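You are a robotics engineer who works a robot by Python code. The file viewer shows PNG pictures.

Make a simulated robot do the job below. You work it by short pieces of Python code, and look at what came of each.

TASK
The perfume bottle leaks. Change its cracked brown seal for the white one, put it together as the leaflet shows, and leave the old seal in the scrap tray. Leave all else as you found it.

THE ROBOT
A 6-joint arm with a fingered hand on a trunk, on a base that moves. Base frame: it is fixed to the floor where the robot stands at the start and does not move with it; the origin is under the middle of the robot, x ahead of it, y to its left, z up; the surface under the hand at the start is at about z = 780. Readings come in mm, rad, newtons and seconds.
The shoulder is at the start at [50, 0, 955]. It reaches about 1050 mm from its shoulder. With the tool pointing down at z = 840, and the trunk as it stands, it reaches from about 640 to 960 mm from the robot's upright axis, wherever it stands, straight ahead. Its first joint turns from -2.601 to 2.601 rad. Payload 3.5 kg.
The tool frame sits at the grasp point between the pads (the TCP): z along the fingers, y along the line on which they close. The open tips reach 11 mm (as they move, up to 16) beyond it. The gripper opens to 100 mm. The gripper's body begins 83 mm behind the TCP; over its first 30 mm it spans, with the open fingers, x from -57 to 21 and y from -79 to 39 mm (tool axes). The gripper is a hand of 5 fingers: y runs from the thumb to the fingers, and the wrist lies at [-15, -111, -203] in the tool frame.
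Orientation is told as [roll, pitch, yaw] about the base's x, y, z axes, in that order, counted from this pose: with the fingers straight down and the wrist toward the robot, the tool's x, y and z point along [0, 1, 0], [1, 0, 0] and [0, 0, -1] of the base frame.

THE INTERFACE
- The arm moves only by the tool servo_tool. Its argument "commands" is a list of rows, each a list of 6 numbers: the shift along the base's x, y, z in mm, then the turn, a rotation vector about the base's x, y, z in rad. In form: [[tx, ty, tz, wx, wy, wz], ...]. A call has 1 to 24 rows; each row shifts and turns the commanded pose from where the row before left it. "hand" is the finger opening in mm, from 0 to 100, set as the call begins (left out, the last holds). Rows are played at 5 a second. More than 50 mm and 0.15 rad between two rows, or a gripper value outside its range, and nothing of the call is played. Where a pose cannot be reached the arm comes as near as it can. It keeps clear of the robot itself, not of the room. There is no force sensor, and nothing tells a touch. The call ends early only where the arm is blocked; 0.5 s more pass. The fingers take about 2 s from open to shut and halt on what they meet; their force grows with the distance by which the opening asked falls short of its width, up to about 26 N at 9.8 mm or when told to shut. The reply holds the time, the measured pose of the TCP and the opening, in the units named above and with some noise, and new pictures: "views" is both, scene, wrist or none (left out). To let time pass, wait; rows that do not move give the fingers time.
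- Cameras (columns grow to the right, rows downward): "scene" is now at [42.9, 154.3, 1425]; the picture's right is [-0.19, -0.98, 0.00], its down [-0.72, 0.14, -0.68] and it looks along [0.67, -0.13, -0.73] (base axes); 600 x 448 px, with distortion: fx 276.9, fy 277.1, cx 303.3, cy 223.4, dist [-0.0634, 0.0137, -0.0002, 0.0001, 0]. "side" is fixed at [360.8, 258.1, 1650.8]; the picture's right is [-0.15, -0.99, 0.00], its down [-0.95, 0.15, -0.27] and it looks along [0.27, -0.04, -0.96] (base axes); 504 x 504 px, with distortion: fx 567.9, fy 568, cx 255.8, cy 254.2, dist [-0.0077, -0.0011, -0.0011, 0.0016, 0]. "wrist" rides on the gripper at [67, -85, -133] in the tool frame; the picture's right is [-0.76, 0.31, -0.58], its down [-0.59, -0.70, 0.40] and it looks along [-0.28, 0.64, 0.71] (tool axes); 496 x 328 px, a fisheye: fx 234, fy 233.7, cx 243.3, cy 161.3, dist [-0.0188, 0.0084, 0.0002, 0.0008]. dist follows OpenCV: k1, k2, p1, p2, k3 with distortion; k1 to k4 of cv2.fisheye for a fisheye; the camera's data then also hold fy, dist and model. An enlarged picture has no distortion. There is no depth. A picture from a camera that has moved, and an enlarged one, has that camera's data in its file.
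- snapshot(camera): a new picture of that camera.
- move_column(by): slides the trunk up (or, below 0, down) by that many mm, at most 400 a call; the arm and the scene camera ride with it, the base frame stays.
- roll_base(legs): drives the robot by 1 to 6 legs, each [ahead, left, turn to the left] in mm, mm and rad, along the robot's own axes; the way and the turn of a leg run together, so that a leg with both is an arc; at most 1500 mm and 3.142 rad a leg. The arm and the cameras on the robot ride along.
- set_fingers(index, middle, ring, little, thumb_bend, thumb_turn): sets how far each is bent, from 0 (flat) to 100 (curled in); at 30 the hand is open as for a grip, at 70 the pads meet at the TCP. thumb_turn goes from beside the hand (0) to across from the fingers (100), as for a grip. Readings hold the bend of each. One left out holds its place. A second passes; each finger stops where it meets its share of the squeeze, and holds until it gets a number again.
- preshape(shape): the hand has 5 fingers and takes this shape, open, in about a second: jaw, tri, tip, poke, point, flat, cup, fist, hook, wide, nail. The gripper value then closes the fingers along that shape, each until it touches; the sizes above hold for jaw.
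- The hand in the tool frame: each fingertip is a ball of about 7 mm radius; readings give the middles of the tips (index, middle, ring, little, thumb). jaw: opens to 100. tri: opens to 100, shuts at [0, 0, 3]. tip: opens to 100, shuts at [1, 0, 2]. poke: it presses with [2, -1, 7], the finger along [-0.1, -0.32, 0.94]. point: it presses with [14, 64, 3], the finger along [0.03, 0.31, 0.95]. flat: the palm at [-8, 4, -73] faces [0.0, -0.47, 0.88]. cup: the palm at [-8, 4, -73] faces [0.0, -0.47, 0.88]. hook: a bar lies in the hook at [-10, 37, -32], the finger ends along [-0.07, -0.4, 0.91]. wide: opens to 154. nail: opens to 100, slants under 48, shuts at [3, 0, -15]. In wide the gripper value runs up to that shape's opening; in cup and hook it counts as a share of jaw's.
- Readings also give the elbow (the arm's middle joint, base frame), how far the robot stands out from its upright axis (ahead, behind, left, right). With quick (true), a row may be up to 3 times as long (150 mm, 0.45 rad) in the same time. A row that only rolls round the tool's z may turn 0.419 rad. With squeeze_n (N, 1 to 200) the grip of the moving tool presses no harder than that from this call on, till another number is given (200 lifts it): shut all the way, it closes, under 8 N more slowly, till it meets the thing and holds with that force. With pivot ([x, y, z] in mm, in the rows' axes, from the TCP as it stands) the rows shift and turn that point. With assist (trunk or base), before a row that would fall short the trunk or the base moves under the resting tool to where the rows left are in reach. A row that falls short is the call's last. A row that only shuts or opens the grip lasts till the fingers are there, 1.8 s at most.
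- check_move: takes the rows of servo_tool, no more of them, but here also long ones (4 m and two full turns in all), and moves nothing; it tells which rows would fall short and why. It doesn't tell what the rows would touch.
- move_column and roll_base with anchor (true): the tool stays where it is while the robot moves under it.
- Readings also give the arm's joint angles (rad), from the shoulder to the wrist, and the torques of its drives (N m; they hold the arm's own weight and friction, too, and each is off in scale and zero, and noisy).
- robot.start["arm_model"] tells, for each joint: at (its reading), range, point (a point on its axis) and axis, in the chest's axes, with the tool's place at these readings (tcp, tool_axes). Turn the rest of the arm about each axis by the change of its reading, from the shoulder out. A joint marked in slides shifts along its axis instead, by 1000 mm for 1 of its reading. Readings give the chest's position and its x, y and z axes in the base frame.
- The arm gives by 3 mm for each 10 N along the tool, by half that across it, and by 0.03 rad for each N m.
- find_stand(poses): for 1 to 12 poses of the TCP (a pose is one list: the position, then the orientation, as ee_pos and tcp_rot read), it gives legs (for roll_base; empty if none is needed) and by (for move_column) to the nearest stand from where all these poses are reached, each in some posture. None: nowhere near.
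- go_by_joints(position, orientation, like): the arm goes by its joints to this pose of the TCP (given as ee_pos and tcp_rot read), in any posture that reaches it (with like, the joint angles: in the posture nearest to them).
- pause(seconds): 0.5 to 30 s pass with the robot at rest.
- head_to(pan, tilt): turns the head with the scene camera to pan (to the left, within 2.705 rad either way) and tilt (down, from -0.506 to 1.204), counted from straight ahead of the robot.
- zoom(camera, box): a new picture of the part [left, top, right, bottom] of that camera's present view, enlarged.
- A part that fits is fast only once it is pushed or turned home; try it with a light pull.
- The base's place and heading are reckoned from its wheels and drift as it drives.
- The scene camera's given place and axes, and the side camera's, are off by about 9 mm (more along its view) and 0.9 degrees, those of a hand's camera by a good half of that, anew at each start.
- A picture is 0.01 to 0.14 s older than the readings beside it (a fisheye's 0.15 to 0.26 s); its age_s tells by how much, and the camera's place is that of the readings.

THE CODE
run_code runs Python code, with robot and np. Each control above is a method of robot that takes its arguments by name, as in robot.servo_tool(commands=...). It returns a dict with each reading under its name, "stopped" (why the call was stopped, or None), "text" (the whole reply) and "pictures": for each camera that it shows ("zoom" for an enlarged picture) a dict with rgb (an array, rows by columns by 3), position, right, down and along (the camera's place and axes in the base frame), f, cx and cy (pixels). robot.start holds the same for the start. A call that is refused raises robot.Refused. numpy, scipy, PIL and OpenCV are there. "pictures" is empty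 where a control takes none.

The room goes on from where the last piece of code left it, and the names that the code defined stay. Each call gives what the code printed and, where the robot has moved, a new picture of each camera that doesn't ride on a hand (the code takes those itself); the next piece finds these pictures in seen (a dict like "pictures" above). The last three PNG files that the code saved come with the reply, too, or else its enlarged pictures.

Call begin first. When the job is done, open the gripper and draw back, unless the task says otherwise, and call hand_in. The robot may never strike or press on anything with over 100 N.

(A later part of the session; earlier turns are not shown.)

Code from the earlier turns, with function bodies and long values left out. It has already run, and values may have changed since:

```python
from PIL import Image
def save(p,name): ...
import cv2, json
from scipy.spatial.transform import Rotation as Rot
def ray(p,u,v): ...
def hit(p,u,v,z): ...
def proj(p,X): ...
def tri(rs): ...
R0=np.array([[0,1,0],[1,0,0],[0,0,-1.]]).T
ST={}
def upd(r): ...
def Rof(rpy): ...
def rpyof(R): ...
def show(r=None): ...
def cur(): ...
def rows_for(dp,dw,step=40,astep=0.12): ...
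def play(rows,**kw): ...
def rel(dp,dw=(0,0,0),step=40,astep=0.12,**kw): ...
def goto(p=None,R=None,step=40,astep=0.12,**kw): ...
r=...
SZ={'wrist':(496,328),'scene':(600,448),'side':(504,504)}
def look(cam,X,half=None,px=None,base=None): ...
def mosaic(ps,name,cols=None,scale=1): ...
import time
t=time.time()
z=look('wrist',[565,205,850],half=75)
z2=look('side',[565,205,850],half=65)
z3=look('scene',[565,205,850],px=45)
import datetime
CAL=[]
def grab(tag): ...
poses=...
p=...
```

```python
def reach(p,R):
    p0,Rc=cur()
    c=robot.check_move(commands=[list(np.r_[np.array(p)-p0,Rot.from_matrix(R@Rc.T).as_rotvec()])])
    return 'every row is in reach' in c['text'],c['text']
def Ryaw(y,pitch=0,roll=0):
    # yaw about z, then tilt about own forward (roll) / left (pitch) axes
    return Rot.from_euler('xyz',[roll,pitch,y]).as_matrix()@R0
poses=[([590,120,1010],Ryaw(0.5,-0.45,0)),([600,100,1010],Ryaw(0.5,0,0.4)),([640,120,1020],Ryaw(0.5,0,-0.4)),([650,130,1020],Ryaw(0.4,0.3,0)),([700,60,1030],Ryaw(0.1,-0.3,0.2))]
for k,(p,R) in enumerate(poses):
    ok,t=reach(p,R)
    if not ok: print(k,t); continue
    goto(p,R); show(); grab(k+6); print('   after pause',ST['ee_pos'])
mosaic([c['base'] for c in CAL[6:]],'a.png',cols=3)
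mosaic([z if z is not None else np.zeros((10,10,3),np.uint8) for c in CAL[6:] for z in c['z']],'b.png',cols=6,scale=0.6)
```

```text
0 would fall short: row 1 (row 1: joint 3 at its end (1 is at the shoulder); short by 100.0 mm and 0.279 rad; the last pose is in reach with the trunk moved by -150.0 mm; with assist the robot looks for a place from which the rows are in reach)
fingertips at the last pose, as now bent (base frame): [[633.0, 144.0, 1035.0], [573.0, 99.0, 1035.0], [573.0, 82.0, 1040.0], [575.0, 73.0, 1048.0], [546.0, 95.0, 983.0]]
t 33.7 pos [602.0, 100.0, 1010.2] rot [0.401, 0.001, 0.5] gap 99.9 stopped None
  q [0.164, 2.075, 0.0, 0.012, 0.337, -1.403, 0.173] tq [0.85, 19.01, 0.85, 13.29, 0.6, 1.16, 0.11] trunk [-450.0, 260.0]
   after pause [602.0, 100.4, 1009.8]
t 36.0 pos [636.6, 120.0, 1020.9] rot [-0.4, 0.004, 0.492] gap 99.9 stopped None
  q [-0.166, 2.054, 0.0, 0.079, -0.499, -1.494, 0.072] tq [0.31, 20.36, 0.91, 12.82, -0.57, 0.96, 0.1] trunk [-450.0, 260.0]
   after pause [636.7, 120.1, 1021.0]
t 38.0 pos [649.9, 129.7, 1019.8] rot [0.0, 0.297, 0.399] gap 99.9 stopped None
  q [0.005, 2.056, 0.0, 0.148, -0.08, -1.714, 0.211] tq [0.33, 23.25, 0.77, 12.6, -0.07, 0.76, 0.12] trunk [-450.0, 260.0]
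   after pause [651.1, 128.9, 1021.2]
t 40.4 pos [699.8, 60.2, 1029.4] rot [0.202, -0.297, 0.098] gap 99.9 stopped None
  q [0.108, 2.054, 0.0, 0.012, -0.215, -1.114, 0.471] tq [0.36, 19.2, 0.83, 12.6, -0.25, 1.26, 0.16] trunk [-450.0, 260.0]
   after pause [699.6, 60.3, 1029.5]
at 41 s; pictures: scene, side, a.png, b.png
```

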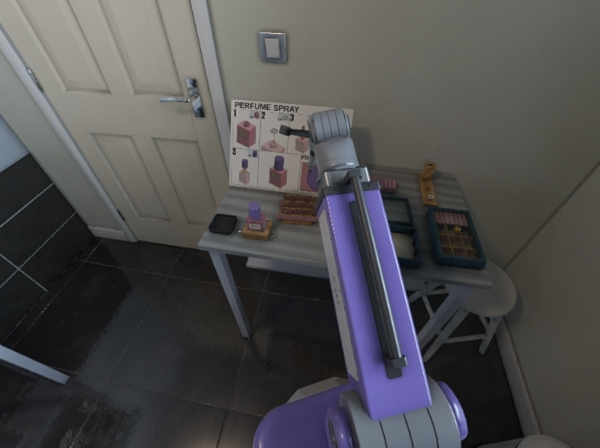

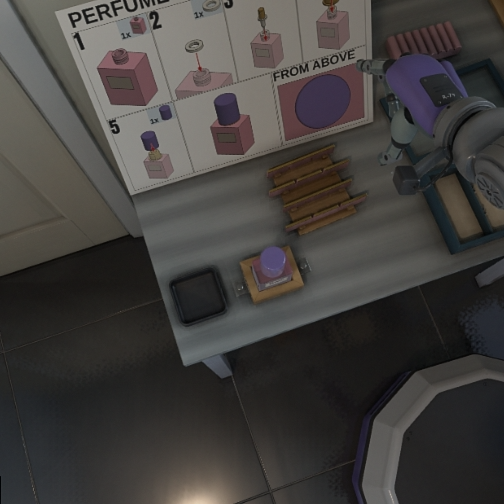

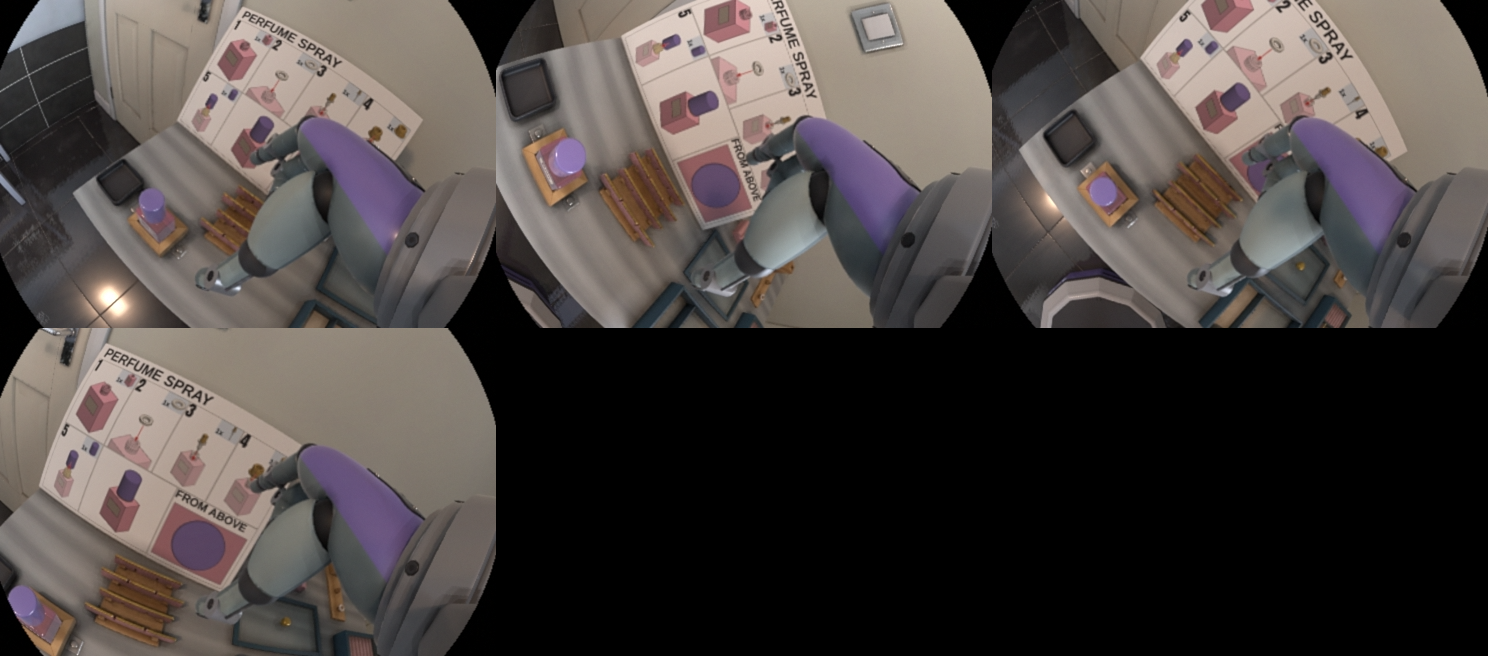

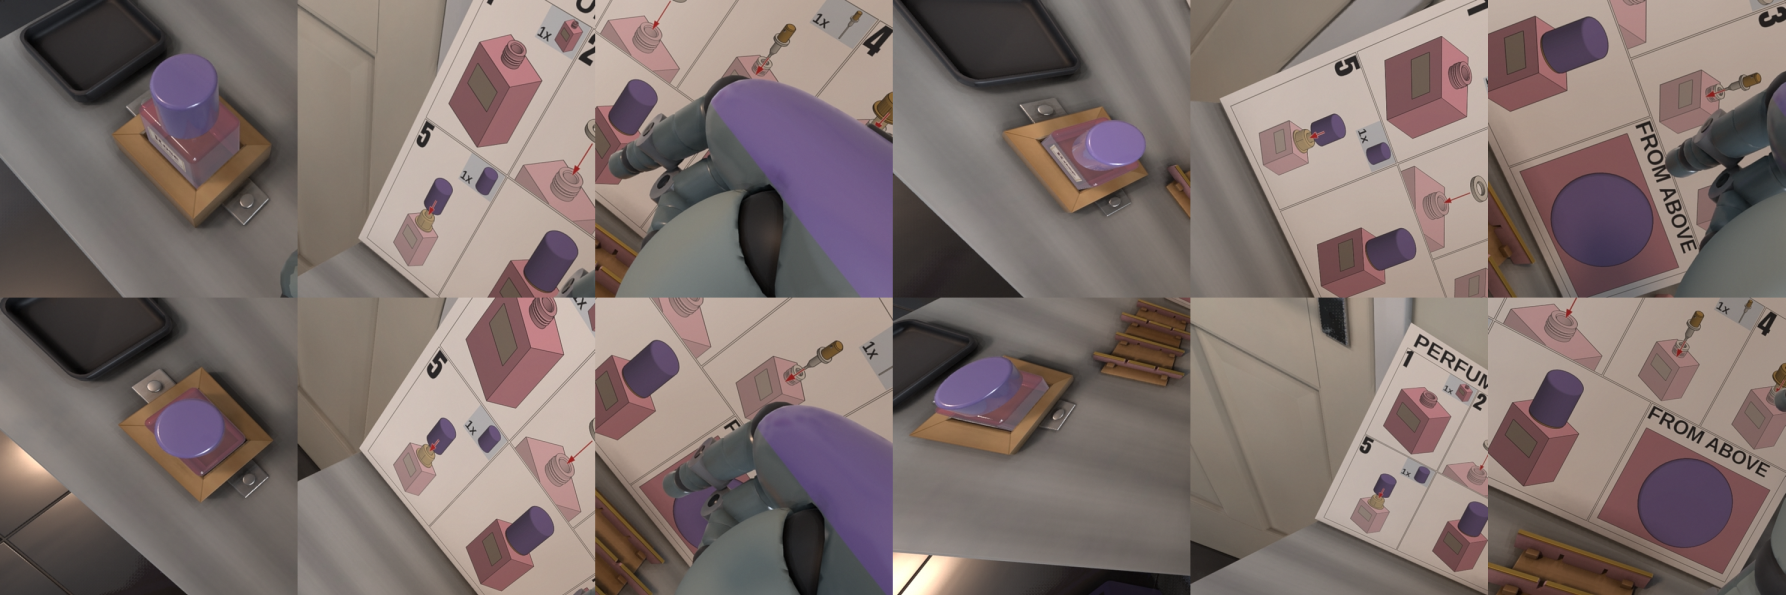

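```python
SIDE=[look('side',X,half=h) for X,h in [([565,205,830],75),([790,330,900],110),([820,130,900],110)]]
SCN=[look('scene',X,half=h) for X,h in [([565,205,830],90),([790,330,900],110),([820,130,900],110)]]
def rectify(p,O,ex,ey,w,h,res):
    xs=(np.arange(w)-(w-1)/2)*res; ys=(np.arange(h)-(h-1)/2)*res
    G=O[None,None]+xs[None,:,None]*ex+ys[:,None,None]*ey
    X=G-p['position']; c=[X@p['right'],X@p['down'],X@p['along']]
    u=(p['f']*c[0]/c[2]+p['cx']).astype(np.float32); v=(p['f']*c[1]/c[2]+p['cy']).astype(np.float32)
    im=cv2.remap(p['rgb'],u,v,cv2.INTER_CUBIC,borderValue=0)
    H,W=p['rgb'].shape[:2]
    return im,(u>=0)&(u<=W-1)&(v>=0)&(v<=H-1)
sift=cv2.SIFT_create(contrastThreshold=0.02)
def feats(p): return sift.detectAndCompute(cv2.cvtColor(p['rgb'],cv2.COLOR_RGB2GRAY),None)
pts=[]
for a,b in [(2,7),(3,8),(7,9),(6,7),(2,9)]:
  for j in (1,2):
    pa,pb=CAL[a]['z'][j],CAL[b]['z'][j]
    ka,da=feats(pa);kb,db=feats(pb)
    for m,n in cv2.BFMatcher().knnMatch(da,db,k=2):
        if m.distance<0.7*n.distance:
            X,e=tri([ray(pa,*ka[m.queryIdx].pt),ray(pb,*kb[m.trainIdx].pt)])
            if e[0]<5 and 700<X[0]<950 and 0<X[1]<450 and 780<X[2]<1060: pts.append(X)
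pts=np.array(pts); print(len(pts))
keep=np.ones(len(pts),bool)
for it in range(6):
    O=pts[keep].mean(0); n=np.linalg.svd(pts[keep]-O)[2][2]; d=(pts-O)@n; keep=np.abs(d)<max(3,2*np.std(d[keep]))
n=n*np.sign(-n[0]); ex=np.cross([0,0,1],n); ex/=np.linalg.norm(ex); ey=np.cross(ex,n); print(O,n,ex,ey,keep.sum(),d[keep].std())
LF=(O,ex,ey)
ims=[rectify(p,O,ex,ey,600,400,0.8)[0] for p in [SIDE[1],SIDE[2],SCN[1],CAL[7]['z'][1],CAL[7]['z'][2],CAL[9]['z'][2]]]
mosaic(ims,'a.png',cols=3)
```

```text
579
[839.025 246.067 904.409] [-0.848 -0.091  0.522] [ 0.106 -0.994  0.   ] [-0.519 -0.056 -0.853] 381 4.770795363214783
at 41 s; pictures: a.png
```

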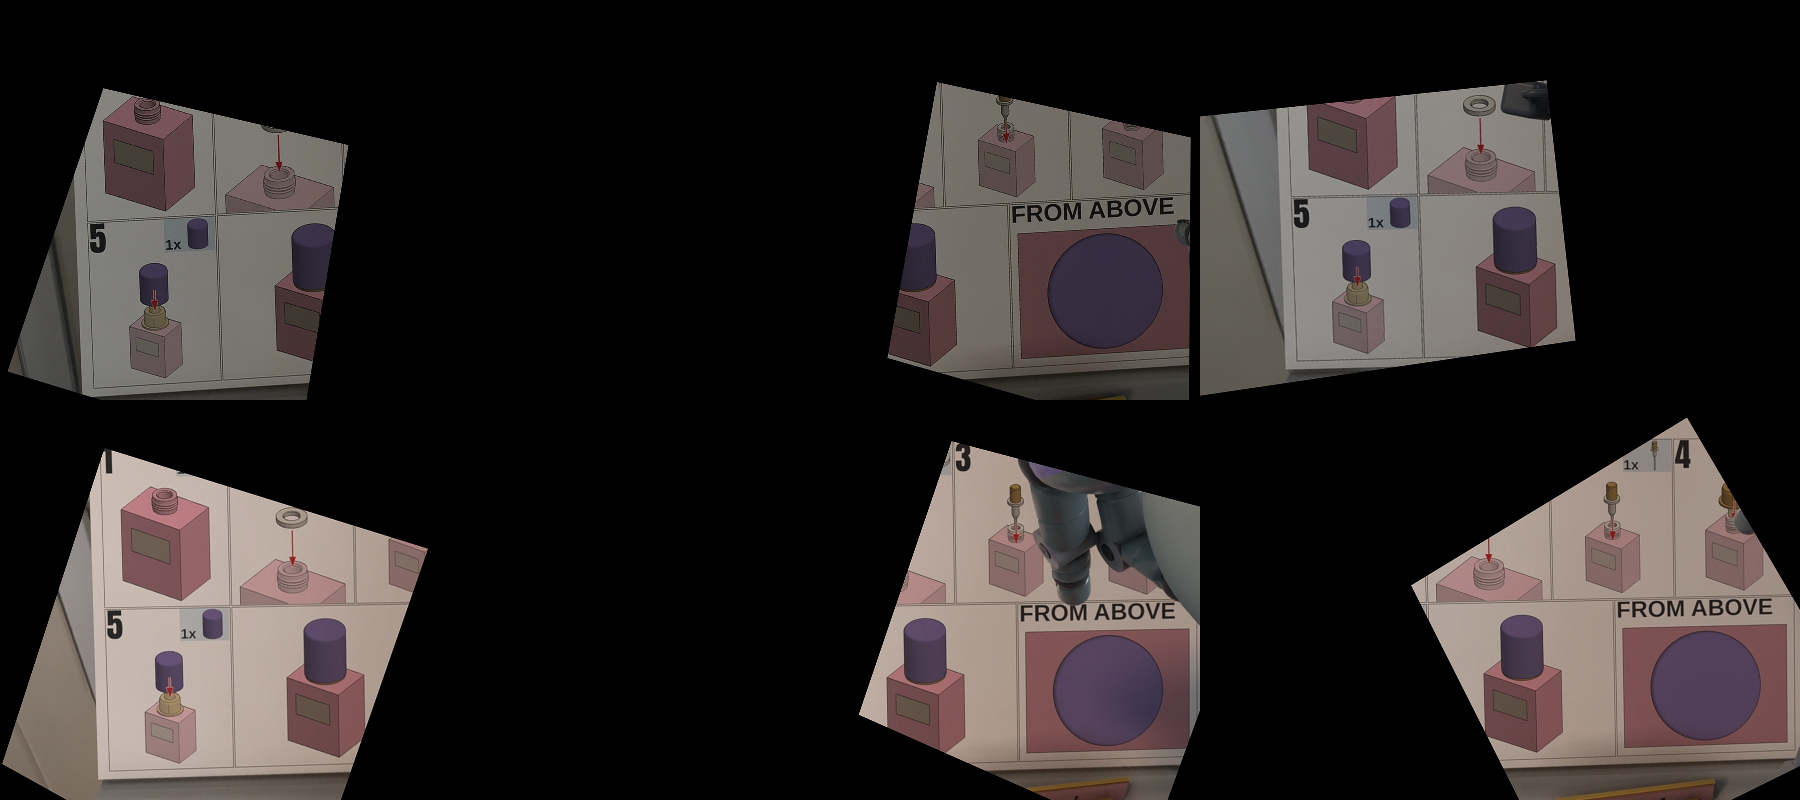

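```python
from scipy.optimize import least_squares
RES=0.5;WW,HH=1000,700
def gray(im): return cv2.cvtColor(im,cv2.COLOR_RGB2GRAY)
def rect_l(p):
    im,m=rectify(p,*LF,WW,HH,RES); g=gray(im).astype(np.float32); g=np.clip(g*150/np.percentile(g[m],80),0,255).astype(np.uint8); return g,m
views=[]  # (camkey, picture)
for i,c in enumerate(CAL):
    for j in (1,2):
        if c['z'][j] is not None: views.append((i,c['z'][j]))
for j in (1,2): views.append(('side',SIDE[j])); views.append(('scene',SCN[j]))
RV=[rect_l(p) for k,p in views]
RF=[sift.detectAndCompute(g,cv2.erode(m.astype(np.uint8),np.ones((15,15)))) for g,m in RV]
OBS=[];P3=[]
for ref,xr in [(CAL[7]['z'][1],(0,480)),(CAL[9]['z'][2],(480,1000))]:
    ri=[i for i,(k,p) in enumerate(views) if p is ref][0]
    g0,m0=RV[ri]; mm=cv2.erode(m0.astype(np.uint8),np.ones((45,45))); mm[:,:max(xr[0],140)]=0; mm[:,xr[1]:]=0; mm[640:]=0
    cs=cv2.goodFeaturesToTrack(g0,40,0.05,25,mask=mm,blockSize=9)[:,0].round().astype(int)
    base=len(P3)
    for c in cs: P3.append(LF[0]+(c[0]-(WW-1)/2)*RES*LF[1]+(c[1]-(HH-1)/2)*RES*LF[2])
    for vi,(k,p) in enumerate(views):
        g,m=RV[vi]
        if vi==ri: Hm=np.eye(3)
        else:
            if RF[vi][1] is None or len(RF[vi][0])<5: continue
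            ms=[a for a,b in cv2.BFMatcher().knnMatch(RF[ri][1],RF[vi][1],k=2) if a.distance<0.8*b.distance]
            A=np.float32([RF[ri][0][a.queryIdx].pt for a in ms]);B=np.float32([RF[vi][0][a.trainIdx].pt for a in ms])
            ok=np.linalg.norm(A-B,axis=1)<70 if len(ms) else []
            if np.sum(ok)<10: continue
            Hm,inl=cv2.estimateAffine2D(A[ok],B[ok],ransacReprojThreshold=2.5)
            if Hm is None or inl.sum()<10: continue
            Hm=np.vstack([Hm,[0,0,1]])
        gw=cv2.warpPerspective(g,Hm,(WW,HH),flags=cv2.WARP_INVERSE_MAP|cv2.INTER_CUBIC)
        mw=cv2.warpPerspective(m.astype(np.uint8),Hm,(WW,HH),flags=cv2.WARP_INVERSE_MAP|cv2.INTER_NEAREST)
        a=cv2.GaussianBlur(g0,(0,0),1.2);b=cv2.GaussianBlur(gw,(0,0),1.2)
        for ci,(x,y) in enumerate(cs):
            h=16;s=5
            if x-h-s<0 or y-h-s<0 or x+h+s>=WW or y+h+s>=HH or not mw[y-h-s:y+h+s+1,x-h-s:x+h+s+1].all(): continue
            N=cv2.matchTemplate(b[y-h-s:y+h+s+1,x-h-s:x+h+s+1],a[y-h:y+h+1,x-h:x+h+1],cv2.TM_CCOEFF_NORMED)
            iy,ix=np.unravel_index(N.argmax(),N.shape)
            if N.max()<0.92 or min(ix,iy)==0 or max(ix,iy)==2*s: continue
            dx=0.5*(N[iy,ix-1]-N[iy,ix+1])/(N[iy,ix-1]-2*N[iy,ix]+N[iy,ix+1]); dy=0.5*(N[iy-1,ix]-N[iy+1,ix])/(N[iy-1,ix]-2*N[iy,ix]+N[iy+1,ix])
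            q=Hm@[x+ix-s+dx,y+iy-s+dy,1]
            X=LF[0]+(q[0]-(WW-1)/2)*RES*LF[1]+(q[1]-(HH-1)/2)*RES*LF[2]
            OBS.append((k,p,base+ci,proj(p,X)[0]))
from collections import Counter
print(len(P3),len(OBS),Counter(o[0] for o in OBS))
mosaic([CAL[i]['z'][0] for i in (0,1,2,3,4,5)],'a.png',cols=3)
mosaic([CAL[i]['z'][0] for i in (6,7,8,9)]+[SIDE[0],SCN[0]],'b.png',cols=3)
```

```text
69 523 Counter({9: 76, 7: 70, 'scene': 55, 2: 52, 8: 51, 'side': 50, 6: 47, 3: 45, 5: 26, 1: 20, 0: 19, 4: 12})
at 41 s; pictures: a.png, b.png
```

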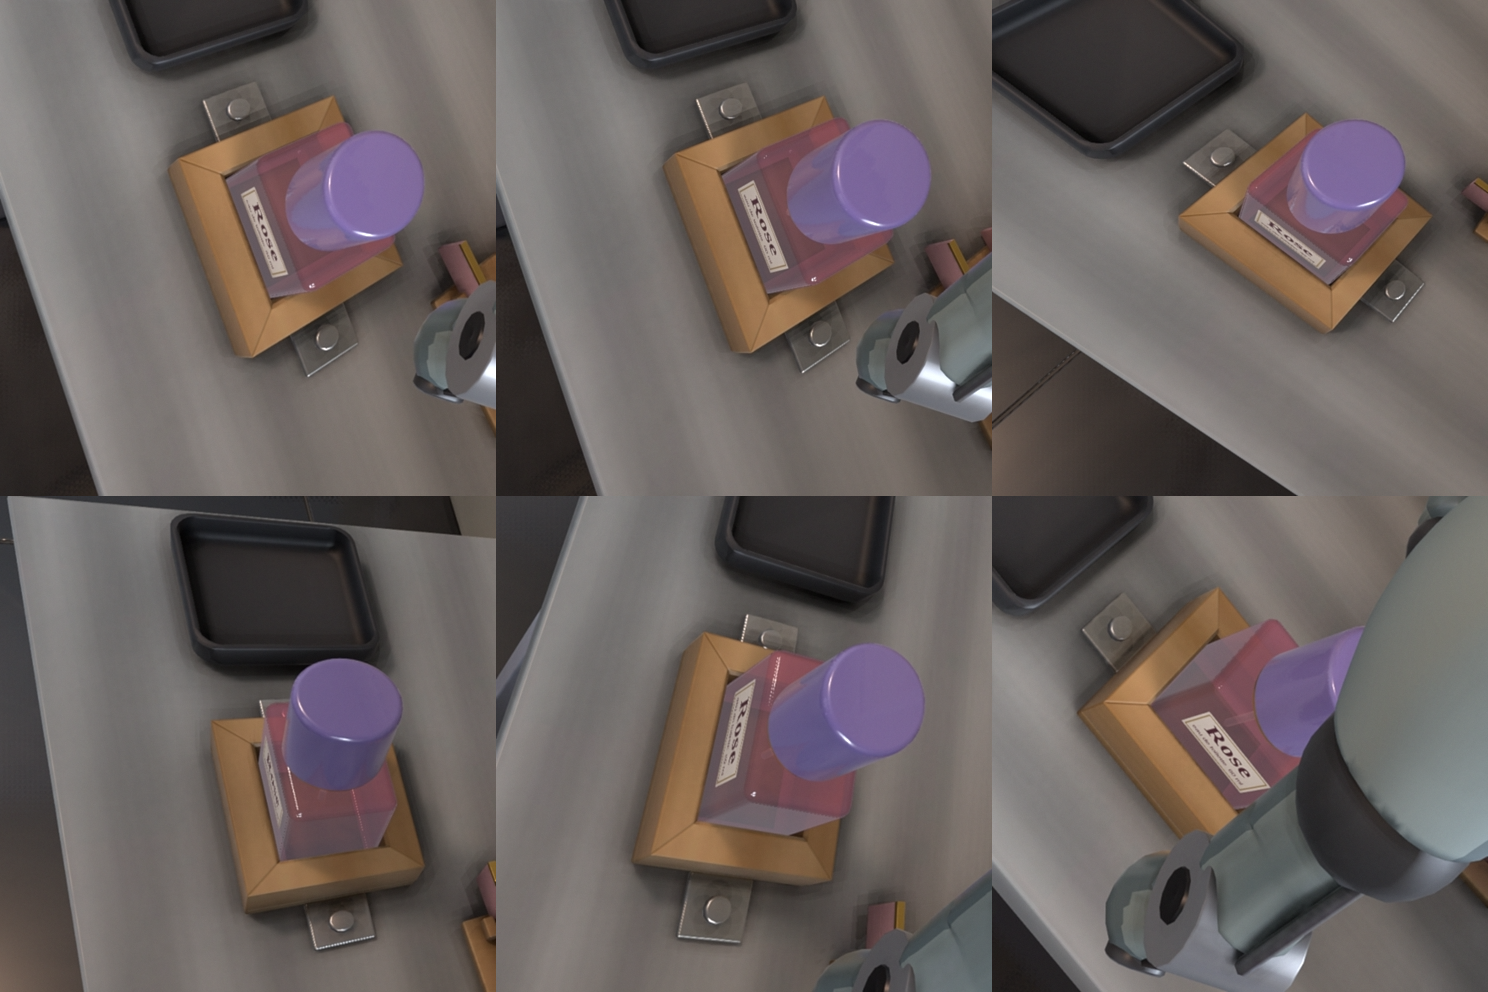

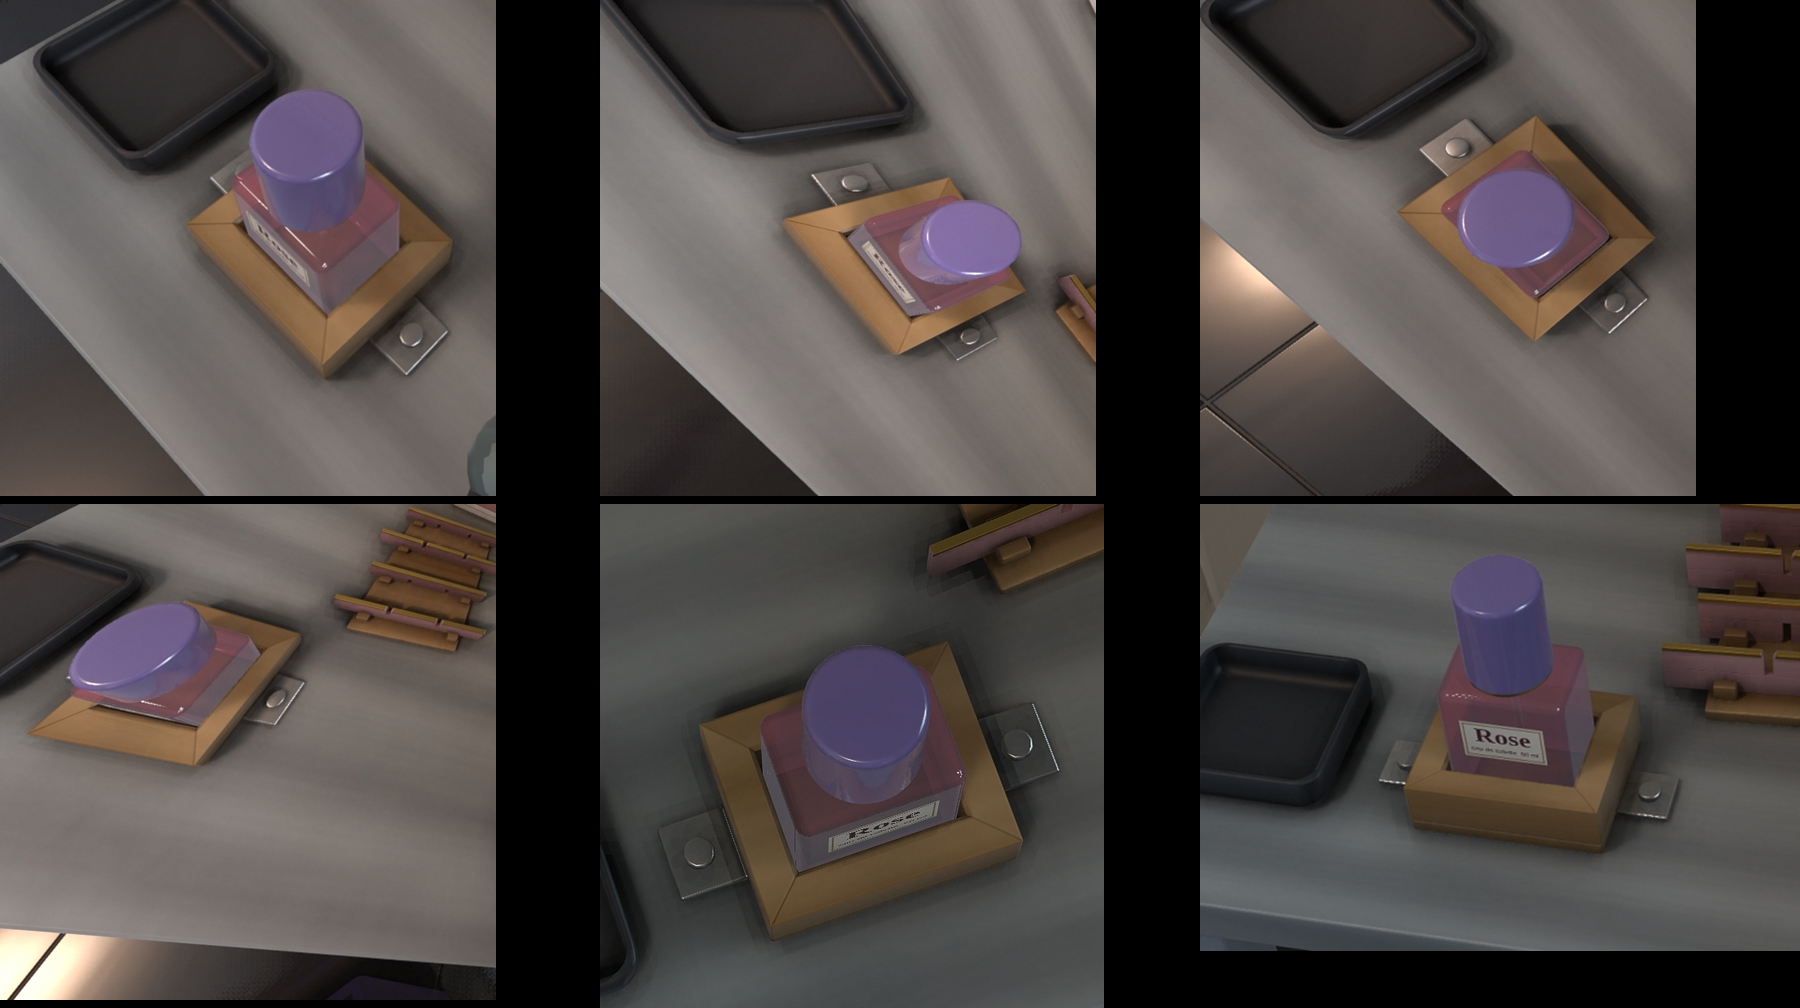

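```python
man={0:((0,0),dict(L=(239,109),R=(328,337),FL=(177,160),FR=(253,357),BL=(333,97),BR=(402,265))),
1:((496,0),dict(L=(731,108),R=(821,334),FL=(673,154),FR=(750,352),BL=(826,96),BR=(894,260))),
2:((992,0),dict(L=(1222,156),R=(1396,289),FL=(1180,217),FR=(1331,331),BL=(1306,113),BR=(1432,217))),
3:((0,496),dict(R=(342,920),FL=(214,720),FR=(249,899),BR=(424,866))),
4:((496,496),dict(R=(718,909),FL=(704,632))),
5:((992,496),dict(L=(1122,628),BL=(1218,588))),
6:((0,0),dict(R=(411,335),FL=(188,225),FR=(324,362),BR=(452,241))),
7:((600,0),dict(L=(855,182),R=(970,336),FL=(786,218),FR=(898,355),BL=(949,178),BR=(1025,292))),
8:((1200,0),dict(L=(1458,147),R=(1614,302),FL=(1398,212),FR=(1535,341),BL=(1535,116),BR=(1655,238))),
9:((0,504),dict(R=(277,699),FL=(28,734),FR=(196,765),BR=(300,633))),
'side':((600,504),dict(L=(699,852),R=(1018,744),FL=(773,924),FR=(1021,840),BL=(699,725),BR=(947,642))),
'scene':((1200,504),dict(R=(1650,790),FL=(1405,791),FR=(1603,810),BR=(1636,696)))}
names=['L','R','FL','FR','BL','BR']; NL=len(P3)
OB=[o+(0.4,) for o in OBS]
for k,(off,d) in man.items():
    p=CAL[k]['z'][0] if isinstance(k,int) else (SIDE[0] if k=='side' else SCN[0])
    for nme,uv in d.items(): OB.append((k,p,NL+names.index(nme),np.array(uv,float)-off,0.9))
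P0=np.array(P3+[tri([ray(o[1],*o[3]) for o in OB if o[2]==NL+i])[0] for i in range(6)])
keys=list(range(len(CAL)))+['side','scene']
def camR(p):
    M=np.stack([p['right'],p['down'],p['along']],1); U,_,V=np.linalg.svd(M); return U@V
oR=np.array([camR(o[1]) for o in OB]); oP=np.array([o[1]['position'] for o in OB]); oK=np.array([keys.index(o[0]) for o in OB]); oI=np.array([o[2] for o in OB]); oU=np.array([o[3] for o in OB]); oS=np.array([o[4] for o in OB]); oF=np.array([[o[1]['f'],o[1]['cx'],o[1]['cy']] for o in OB]); oW=oK<len(CAL)
nk=len(keys)
def unpack(x): return x[:6],x[6:6+6*nk].reshape(nk,6),x[6+6*nk:6+6*nk+3],x[9+6*nk:].reshape(-1,3)
def resid(x,sp=0.4,sr=0.001):
    he,d,fs,P=unpack(x)
    Rh=Rot.from_rotvec(he[3:]/1000).as_matrix()
    R=oR.copy();T=oP.copy()
    T[oW]+=oR[oW]@he[:3]; R[oW]=oR[oW]@Rh
    Rd=Rot.from_rotvec(d[:,3:]/1000).as_matrix()
    R=Rd[oK]@R; T=T+d[oK,:3]
    c=np.einsum('nij,ni->nj',R,P[oI]-T)
    s=1+np.where(oW,fs[0],np.where(oK==nk-2,fs[1],fs[2]))/1000
    uv=c[:,:2]/c[:,2:]*(oF[:,:1]*s[:,None])+oF[:,1:]
    e=(uv-oU)/oS[:,None]
    pr=np.r_[(d[:-2,:3]/sp).ravel(),(d[:-2,3:]/1000/sr).ravel(),(d[-2:,:3]/15).ravel(),(d[-2:,3:]/20).ravel(),he[:3]/6,he[3:]/10,fs/3]
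    return np.r_[e.ravel(),pr,(P-P0).ravel()/100]
x0=np.r_[np.zeros(9+6*nk),P0.ravel()]
s=least_squares(resid,x0,loss='linear',max_nfev=20); s=least_squares(resid,s.x,loss='soft_l1',f_scale=2,max_nfev=30)
he,d,fs,P=unpack(s.x); e=resid(s.x)[:2*len(OB)].reshape(-1,2)*oS[:,None]
print('he',he,'fs',fs);print(d); print('rms px',np.sqrt((e[oI<NL]**2).mean()),np.median(np.abs(e[oI<NL])),np.sqrt((e[oI>=NL]**2).mean()))
C=np.linalg.inv(s.jac.T@s.jac); print('sd he',np.sqrt(np.diag(C))[:9])
print(dict(zip(names,P[NL:])))
```

```text
he [ 4.34  -3.842 -7.62   2.355 -1.258 -7.452] fs [-0.225  0.859 -0.847]
[[ 0.689  0.1   -0.14   0.36  -0.349 -0.99 ]
 [ 0.325 -0.659 -0.089 -0.579 -0.335 -1.613]
 [-0.226 -0.566 -0.124  0.105  0.799 -0.669]
 [-0.223  0.442  0.214  0.215 -0.373  1.255]
 [-0.171 -0.016 -0.047  0.054  0.014  1.074]
 [-0.797  0.107  0.189  0.347  0.256 -0.035]
 [-0.413  0.169  0.943  0.792 -0.238  0.843]
 [ 0.361  0.001  0.021  0.164 -0.597  0.113]
 [ 1.006  0.16  -0.263  0.029 -0.472 -0.844]
 [-0.27   0.074 -0.43  -1.01   1.148  0.998]
 [14.544 -8.047 -6.125  9.775 -0.242 -6.373]
 [-3.816 -0.377  6.702 -6.775  6.694 -2.283]]
rms px 0.09103645706079043 0.045474656384186574 1.0673769573566518
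sd he [0.563 0.627 0.829 1.322 1.124 1.474 0.302 0.294 0.291]
{'L': array([566.594, 252.8  , 785.047]), 'R': array([584.369, 150.161, 785.046]), 'FL': array([536.253, 234.952, 804.78 ]), 'FR': array([550.18 , 156.324, 804.556]), 'BL': array([600.785, 246.294, 805.788]), 'BR': array([614.572, 167.85 , 805.293])}
at 41 s; pictures: none, as the robot has not moved
```

```python
HE=he.copy()
def tocam(dd,p):
    R=camR(p); return np.r_[R.T@dd[:3],R.T@dd[3:]]
COR={'wrist':HE,'side':tocam(d[-2],SIDE[0]),'scene':tocam(d[-1],SCN[0])}
FS={'wrist':fs[0],'side':fs[1],'scene':fs[2]}
def fix(p,cam=None):
    if p is None or p.get('fixed'): return p
    cam=cam or p['cam']; c=COR[cam]; R=camR(p); q=dict(p)
    q['position']=p['position']+R@c[:3]; R2=R@Rot.from_rotvec(c[3:]/1000).as_matrix()
    q['right'],q['down'],q['along']=R2.T; q['f']=p['f']*(1+FS[cam]/1000); q['fixed']=True; q['cam']=cam
    if 'fy' in p: q['fy']=p['fy']*(1+FS[cam]/1000)
    return q
_look=look
def snap(cam): 
    p=fix(robot.snapshot(camera=cam)['pictures'][cam],cam); p['tcp']=cur(); return p
def look(cam,X,half=None,px=None,base=None):
    if base is None: base=snap(cam)
    return fix(_look(cam,X,half,px,base))
def circ(c,r,n=72,ax=(0,0,1)):
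    ax=np.array(ax,float);ax/=np.linalg.norm(ax); a=np.cross(ax,[1,0,0] if abs(ax[0])<0.9 else [0,1,0]);a/=np.linalg.norm(a);b=np.cross(ax,a)
    t=np.linspace(0,2*np.pi,n+1); return np.array(c,float)+r*(np.cos(t)[:,None]*a+np.sin(t)[:,None]*b)
def over(p,curves=(),dots=(),gain=1.0,dotted=True):
    im=np.clip(p['rgb'].astype(float)*gain,0,255).astype(np.uint8).copy()
    cols=[(0,255,0),(255,255,0),(0,255,255),(255,0,0),(255,0,255),(255,255,255)]
    for i,c in enumerate(curves):
        uv=proj(p,c)
        if dotted:
            for u in uv: cv2.circle(im,tuple(int(x) for x in np.round(u*16)),12,cols[i%6],-1,cv2.LINE_AA,4)
        else: cv2.polylines(im,[np.round(uv*16).astype(np.int32)],False,cols[i%6],1,cv2.LINE_AA,4)
    for i,X in enumerate(dots):
        u=proj(p,X)[0]; cv2.drawMarker(im,tuple(int(x) for x in np.round(u)),cols[i%6],cv2.MARKER_CROSS,9,1)
    return im
V=[fix(CAL[i]['z'][0]) for i in (1,3,4,6)]+[fix(SIDE[0]),fix(SCN[0])]
X,e=tri([ray(V[0],881-496,175),ray(V[1],347,699-496),ray(V[2],872-496,699-496),ray(V[3],307,136),ray(V[4],866-600,706-504),ray(V[5],1497-1200,586-504)]); print(X,e)
cx,cy=X[:2]
mosaic([over(p,[circ([cx,cy,X[2]],17),circ([cx,cy,848],17)],[X],1.3) for p in V],'a.png',cols=3)
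print(tri([ray(V[1],299,815-496),ray(V[2],753-496,795-496),ray(V[3],324,264),ray(V[4],961-600,773-504)]))
```

```text
[575.323 201.36  891.198] [0.81, 0.43, 0.22, 0.81, 0.28, 0.61]
(array([564.047, 174.875, 845.773]), [0.09, 0.12, 0.3, 0.46])
at 41 s; pictures: a.png
```

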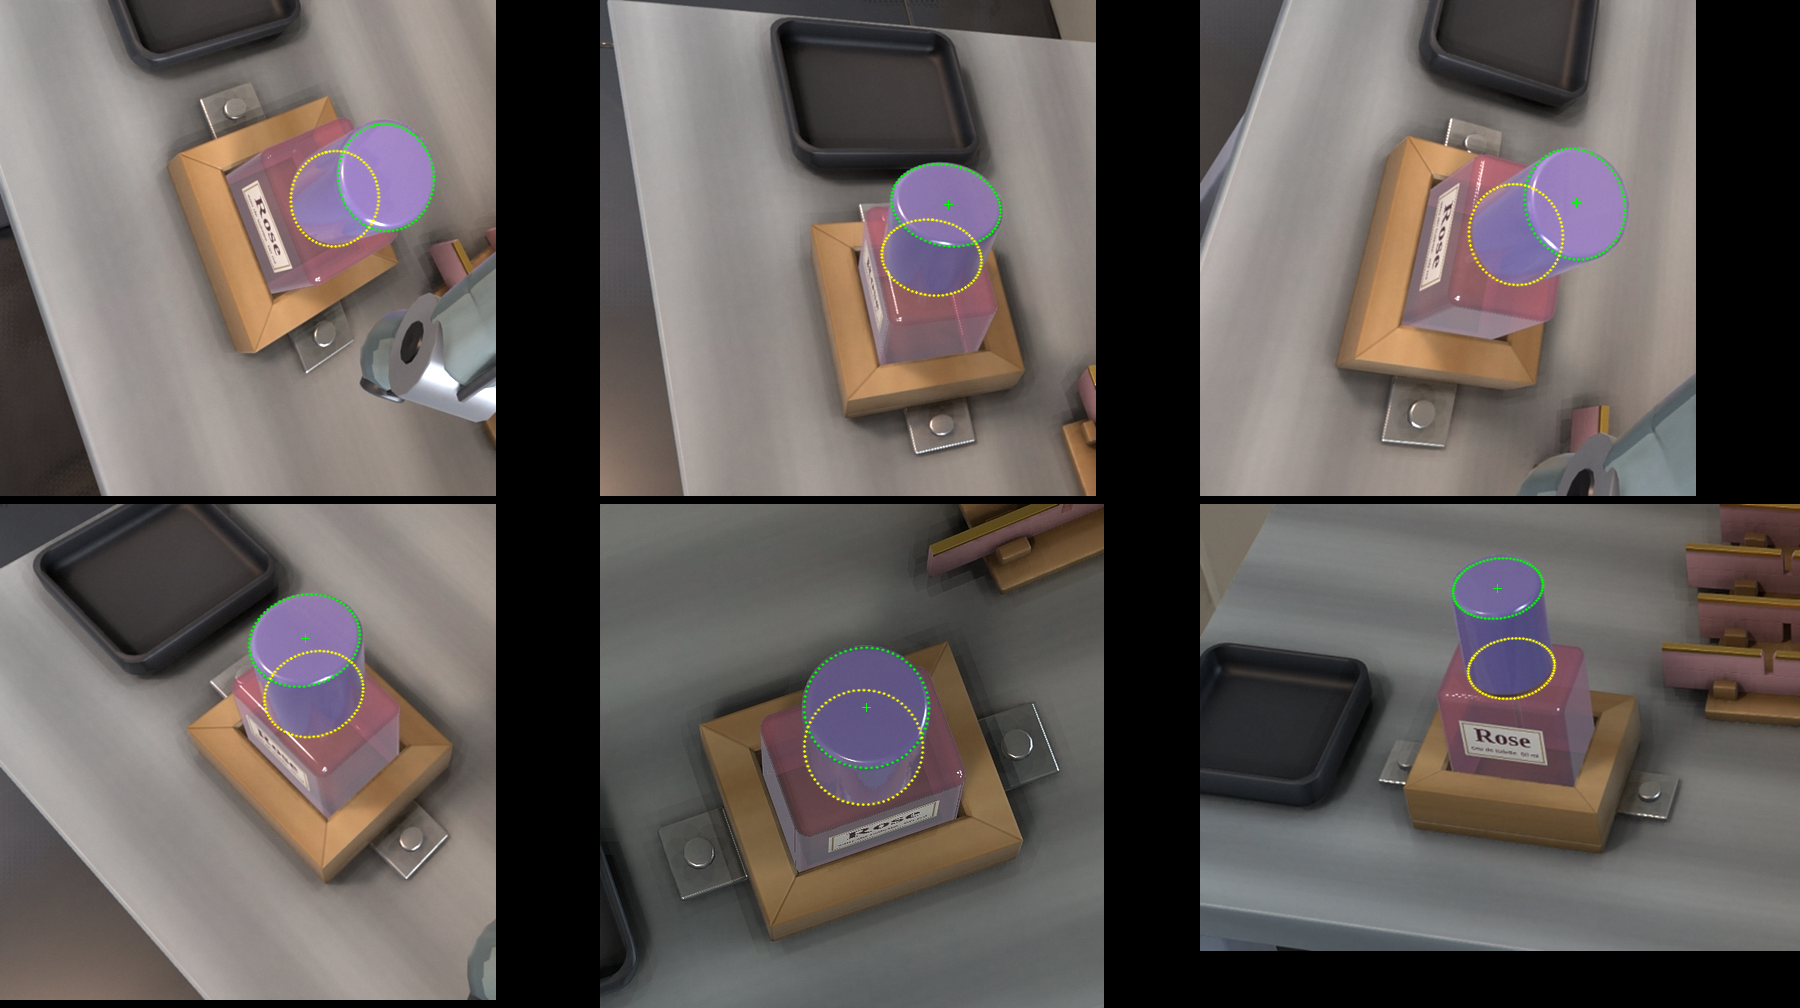

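```python
BC=np.array([575.4,201.4])
goto([760,-150,1030],Ryaw(0.1)); show()
goto([860,-330,960],Ryaw(-0.05)); show()
for i in range(2):
    upd(robot.pause(seconds=0.5)); print(ST['ee_pos'],ST['tcp_rot'])
for dp in [(0,0,0),(0,0,0),(1,0,0),(1,0,0),(1,0,0),(-1,0,0),(-1,0,0),(0,1,0),(0,1,0),(0,-1,0),(0,-1,0),(0,0,-1),(0,0,-1),(0,0,1),(0,0,1),(0,0,-5),(0,0,5)]:
    rel(dp); print(dp,ST['time'],ST['ee_pos'],ST['tcp_rot'])
b=snap('wrist'); z=look('wrist',[960,-275,820],half=120,base=b)
mosaic([b,z],'a.png')
```

```text
t 42.7 pos [758.4, -152.1, 1028.2] rot [0.001, -0.001, 0.102] gap 99.9 stopped None
  q [0.529, 2.089, 0.0, 0.079, -0.005, -1.442, 0.009] tq [0.25, 20.73, 0.85, 13.26, 0.07, 1.16, 0.15] trunk [-450.0, 260.0]
t 44.9 pos [863.3, -327.4, 959.8] rot [-0.005, 0.001, -0.052] gap 99.9 stopped None
  q [0.815, 1.908, 0.0, 0.15, 0.073, -1.267, -0.122] tq [0.34, 25.08, 0.82, 8.98, 0.23, 0.93, 0.14] trunk [-450.0, 260.0]
[863.3, -327.4, 959.7] [-0.005, 0.001, -0.052]
[863.3, -327.4, 959.6] [-0.005, 0.001, -0.052]
(0, 0, 0) 46.8 [862.6, -328.7, 959.3] [-0.005, 0.001, -0.052]
(0, 0, 0) 47.1 [862.6, -328.7, 959.3] [-0.005, 0.001, -0.052]
(1, 0, 0) 47.8 [862.4, -328.5, 959.6] [-0.005, 0.001, -0.052]
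(1, 0, 0) 48.4 [863.5, -329.6, 960.7] [-0.005, 0.001, -0.052]
(1, 0, 0) 48.7 [863.8, -330.2, 960.9] [-0.005, 0.001, -0.052]
(-1, 0, 0) 49.0 [863.8, -330.2, 960.9] [-0.005, 0.001, -0.052]
(-1, 0, 0) 49.7 [863.8, -329.6, 960.9] [-0.005, 0.001, -0.052]
(0, 1, 0) 50.2 [863.3, -329.2, 961.4] [-0.005, 0.001, -0.052]
(0, 1, 0) 50.7 [862.2, -328.5, 961.7] [-0.005, 0.001, -0.052]
(0, -1, 0) 51.1 [863.5, -328.7, 961.8] [-0.005, 0.001, -0.052]
(0, -1, 0) 51.5 [863.4, -328.8, 961.9] [-0.005, 0.001, -0.052]
(0, 0, -1) 52.0 [864.6, -329.2, 958.7] [-0.005, 0.001, -0.052]
(0, 0, -1) 52.6 [864.1, -328.5, 958.3] [-0.005, 0.001, -0.052]
(0, 0, 1) 53.1 [862.8, -328.0, 960.6] [-0.005, 0.001, -0.052]
(0, 0, 1) 53.6 [862.9, -328.7, 960.5] [-0.005, 0.001, -0.052]
(0, 0, -5) 54.3 [863.9, -328.1, 955.1] [-0.005, 0.001, -0.052]
(0, 0, 5) 54.9 [862.4, -329.9, 962.6] [-0.005, 0.001, -0.052]
at 55 s; pictures: scene, side, a.png
```

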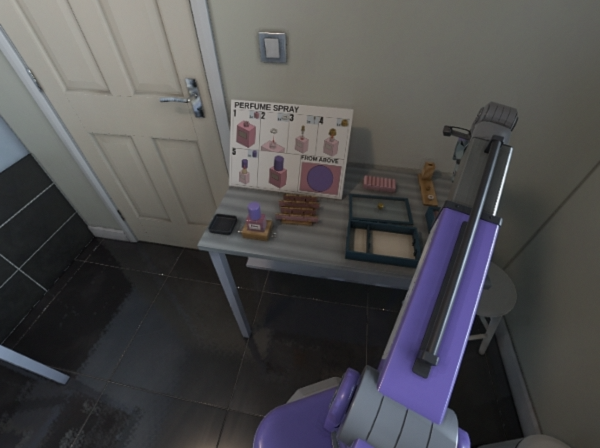

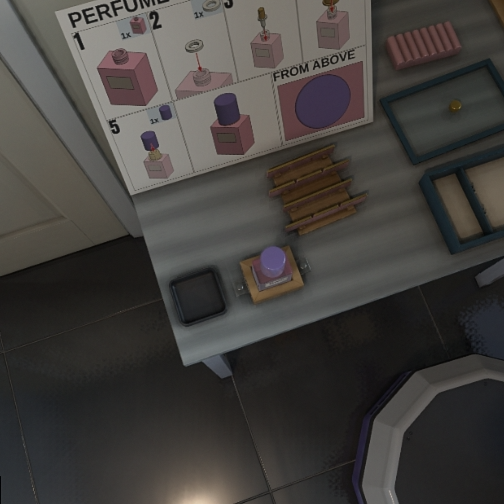

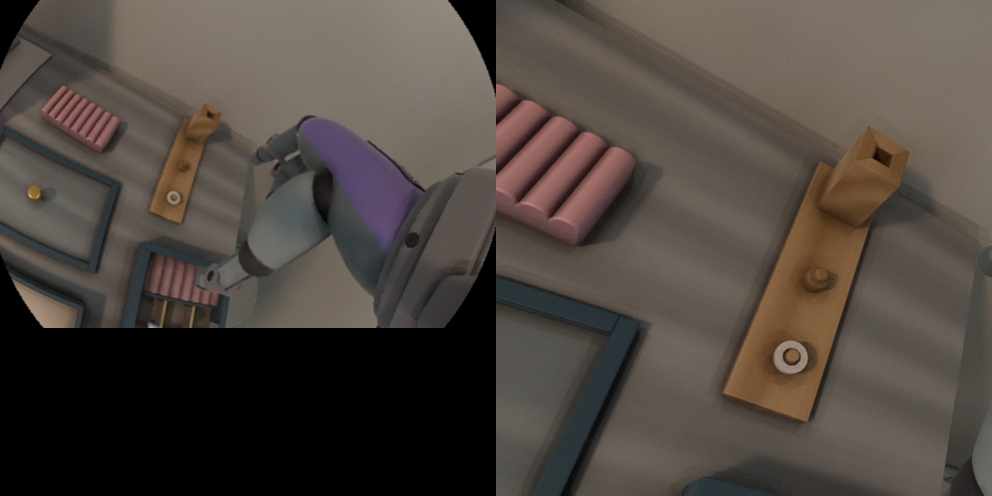

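```python
SV=[]
def grabs():
    upd(robot.pause(seconds=0.5)); b=snap('wrist')
    SV.append([look('wrist',[905,-292,805],half=30,base=b),look('wrist',[963,-283,805],half=30,base=b),look('wrist',[1025,-272,850],half=45,base=b)])
grabs()
goto([960,-330,960],Ryaw(0.0)); show(); grabs()
goto([900,-380,920],Ryaw(0.5)); show(); grabs()
goto([940,-240,940],Ryaw(-0.7)); show(); grabs()
mosaic([z if z is not None else np.zeros((9,9,3),np.uint8) for s_ in SV[:2] for z in s_],'a.png',cols=3)
mosaic([z if z is not None else np.zeros((9,9,3),np.uint8) for s_ in SV[2:] for z in s_],'b.png',cols=3)
```

```text
t 56.6 pos [964.6, -329.3, 956.6] rot [0.002, 0.001, -0.004] gap 99.9 stopped None
  q [0.799, 1.859, 0.0, 0.244, 0.099, -1.223, -0.157] tq [0.74, 28.43, 0.84, 7.57, 0.33, 1.15, 0.12] trunk [-450.0, 260.0]
t 58.4 pos [895.7, -379.5, 921.2] rot [-0.003, -0.006, 0.512] gap 99.9 stopped None
  q [0.963, 1.817, 0.0, 0.215, 0.475, -1.367, -0.824] tq [0.7, 27.04, 0.69, 6.68, 0.91, 0.62, 0.16] trunk [-450.0, 260.0]
t 61.6 pos [940.2, -241.0, 940.5] rot [0.005, 0.0, -0.702] gap 99.9 stopped None
  q [0.564, 1.843, 0.0, 0.227, -0.442, -1.37, 0.764] tq [0.58, 27.21, 0.81, 6.72, -0.5, 0.75, 0.07] trunk [-450.0, 260.0]
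at 62 s; pictures: scene, side, a.png, b.png
```

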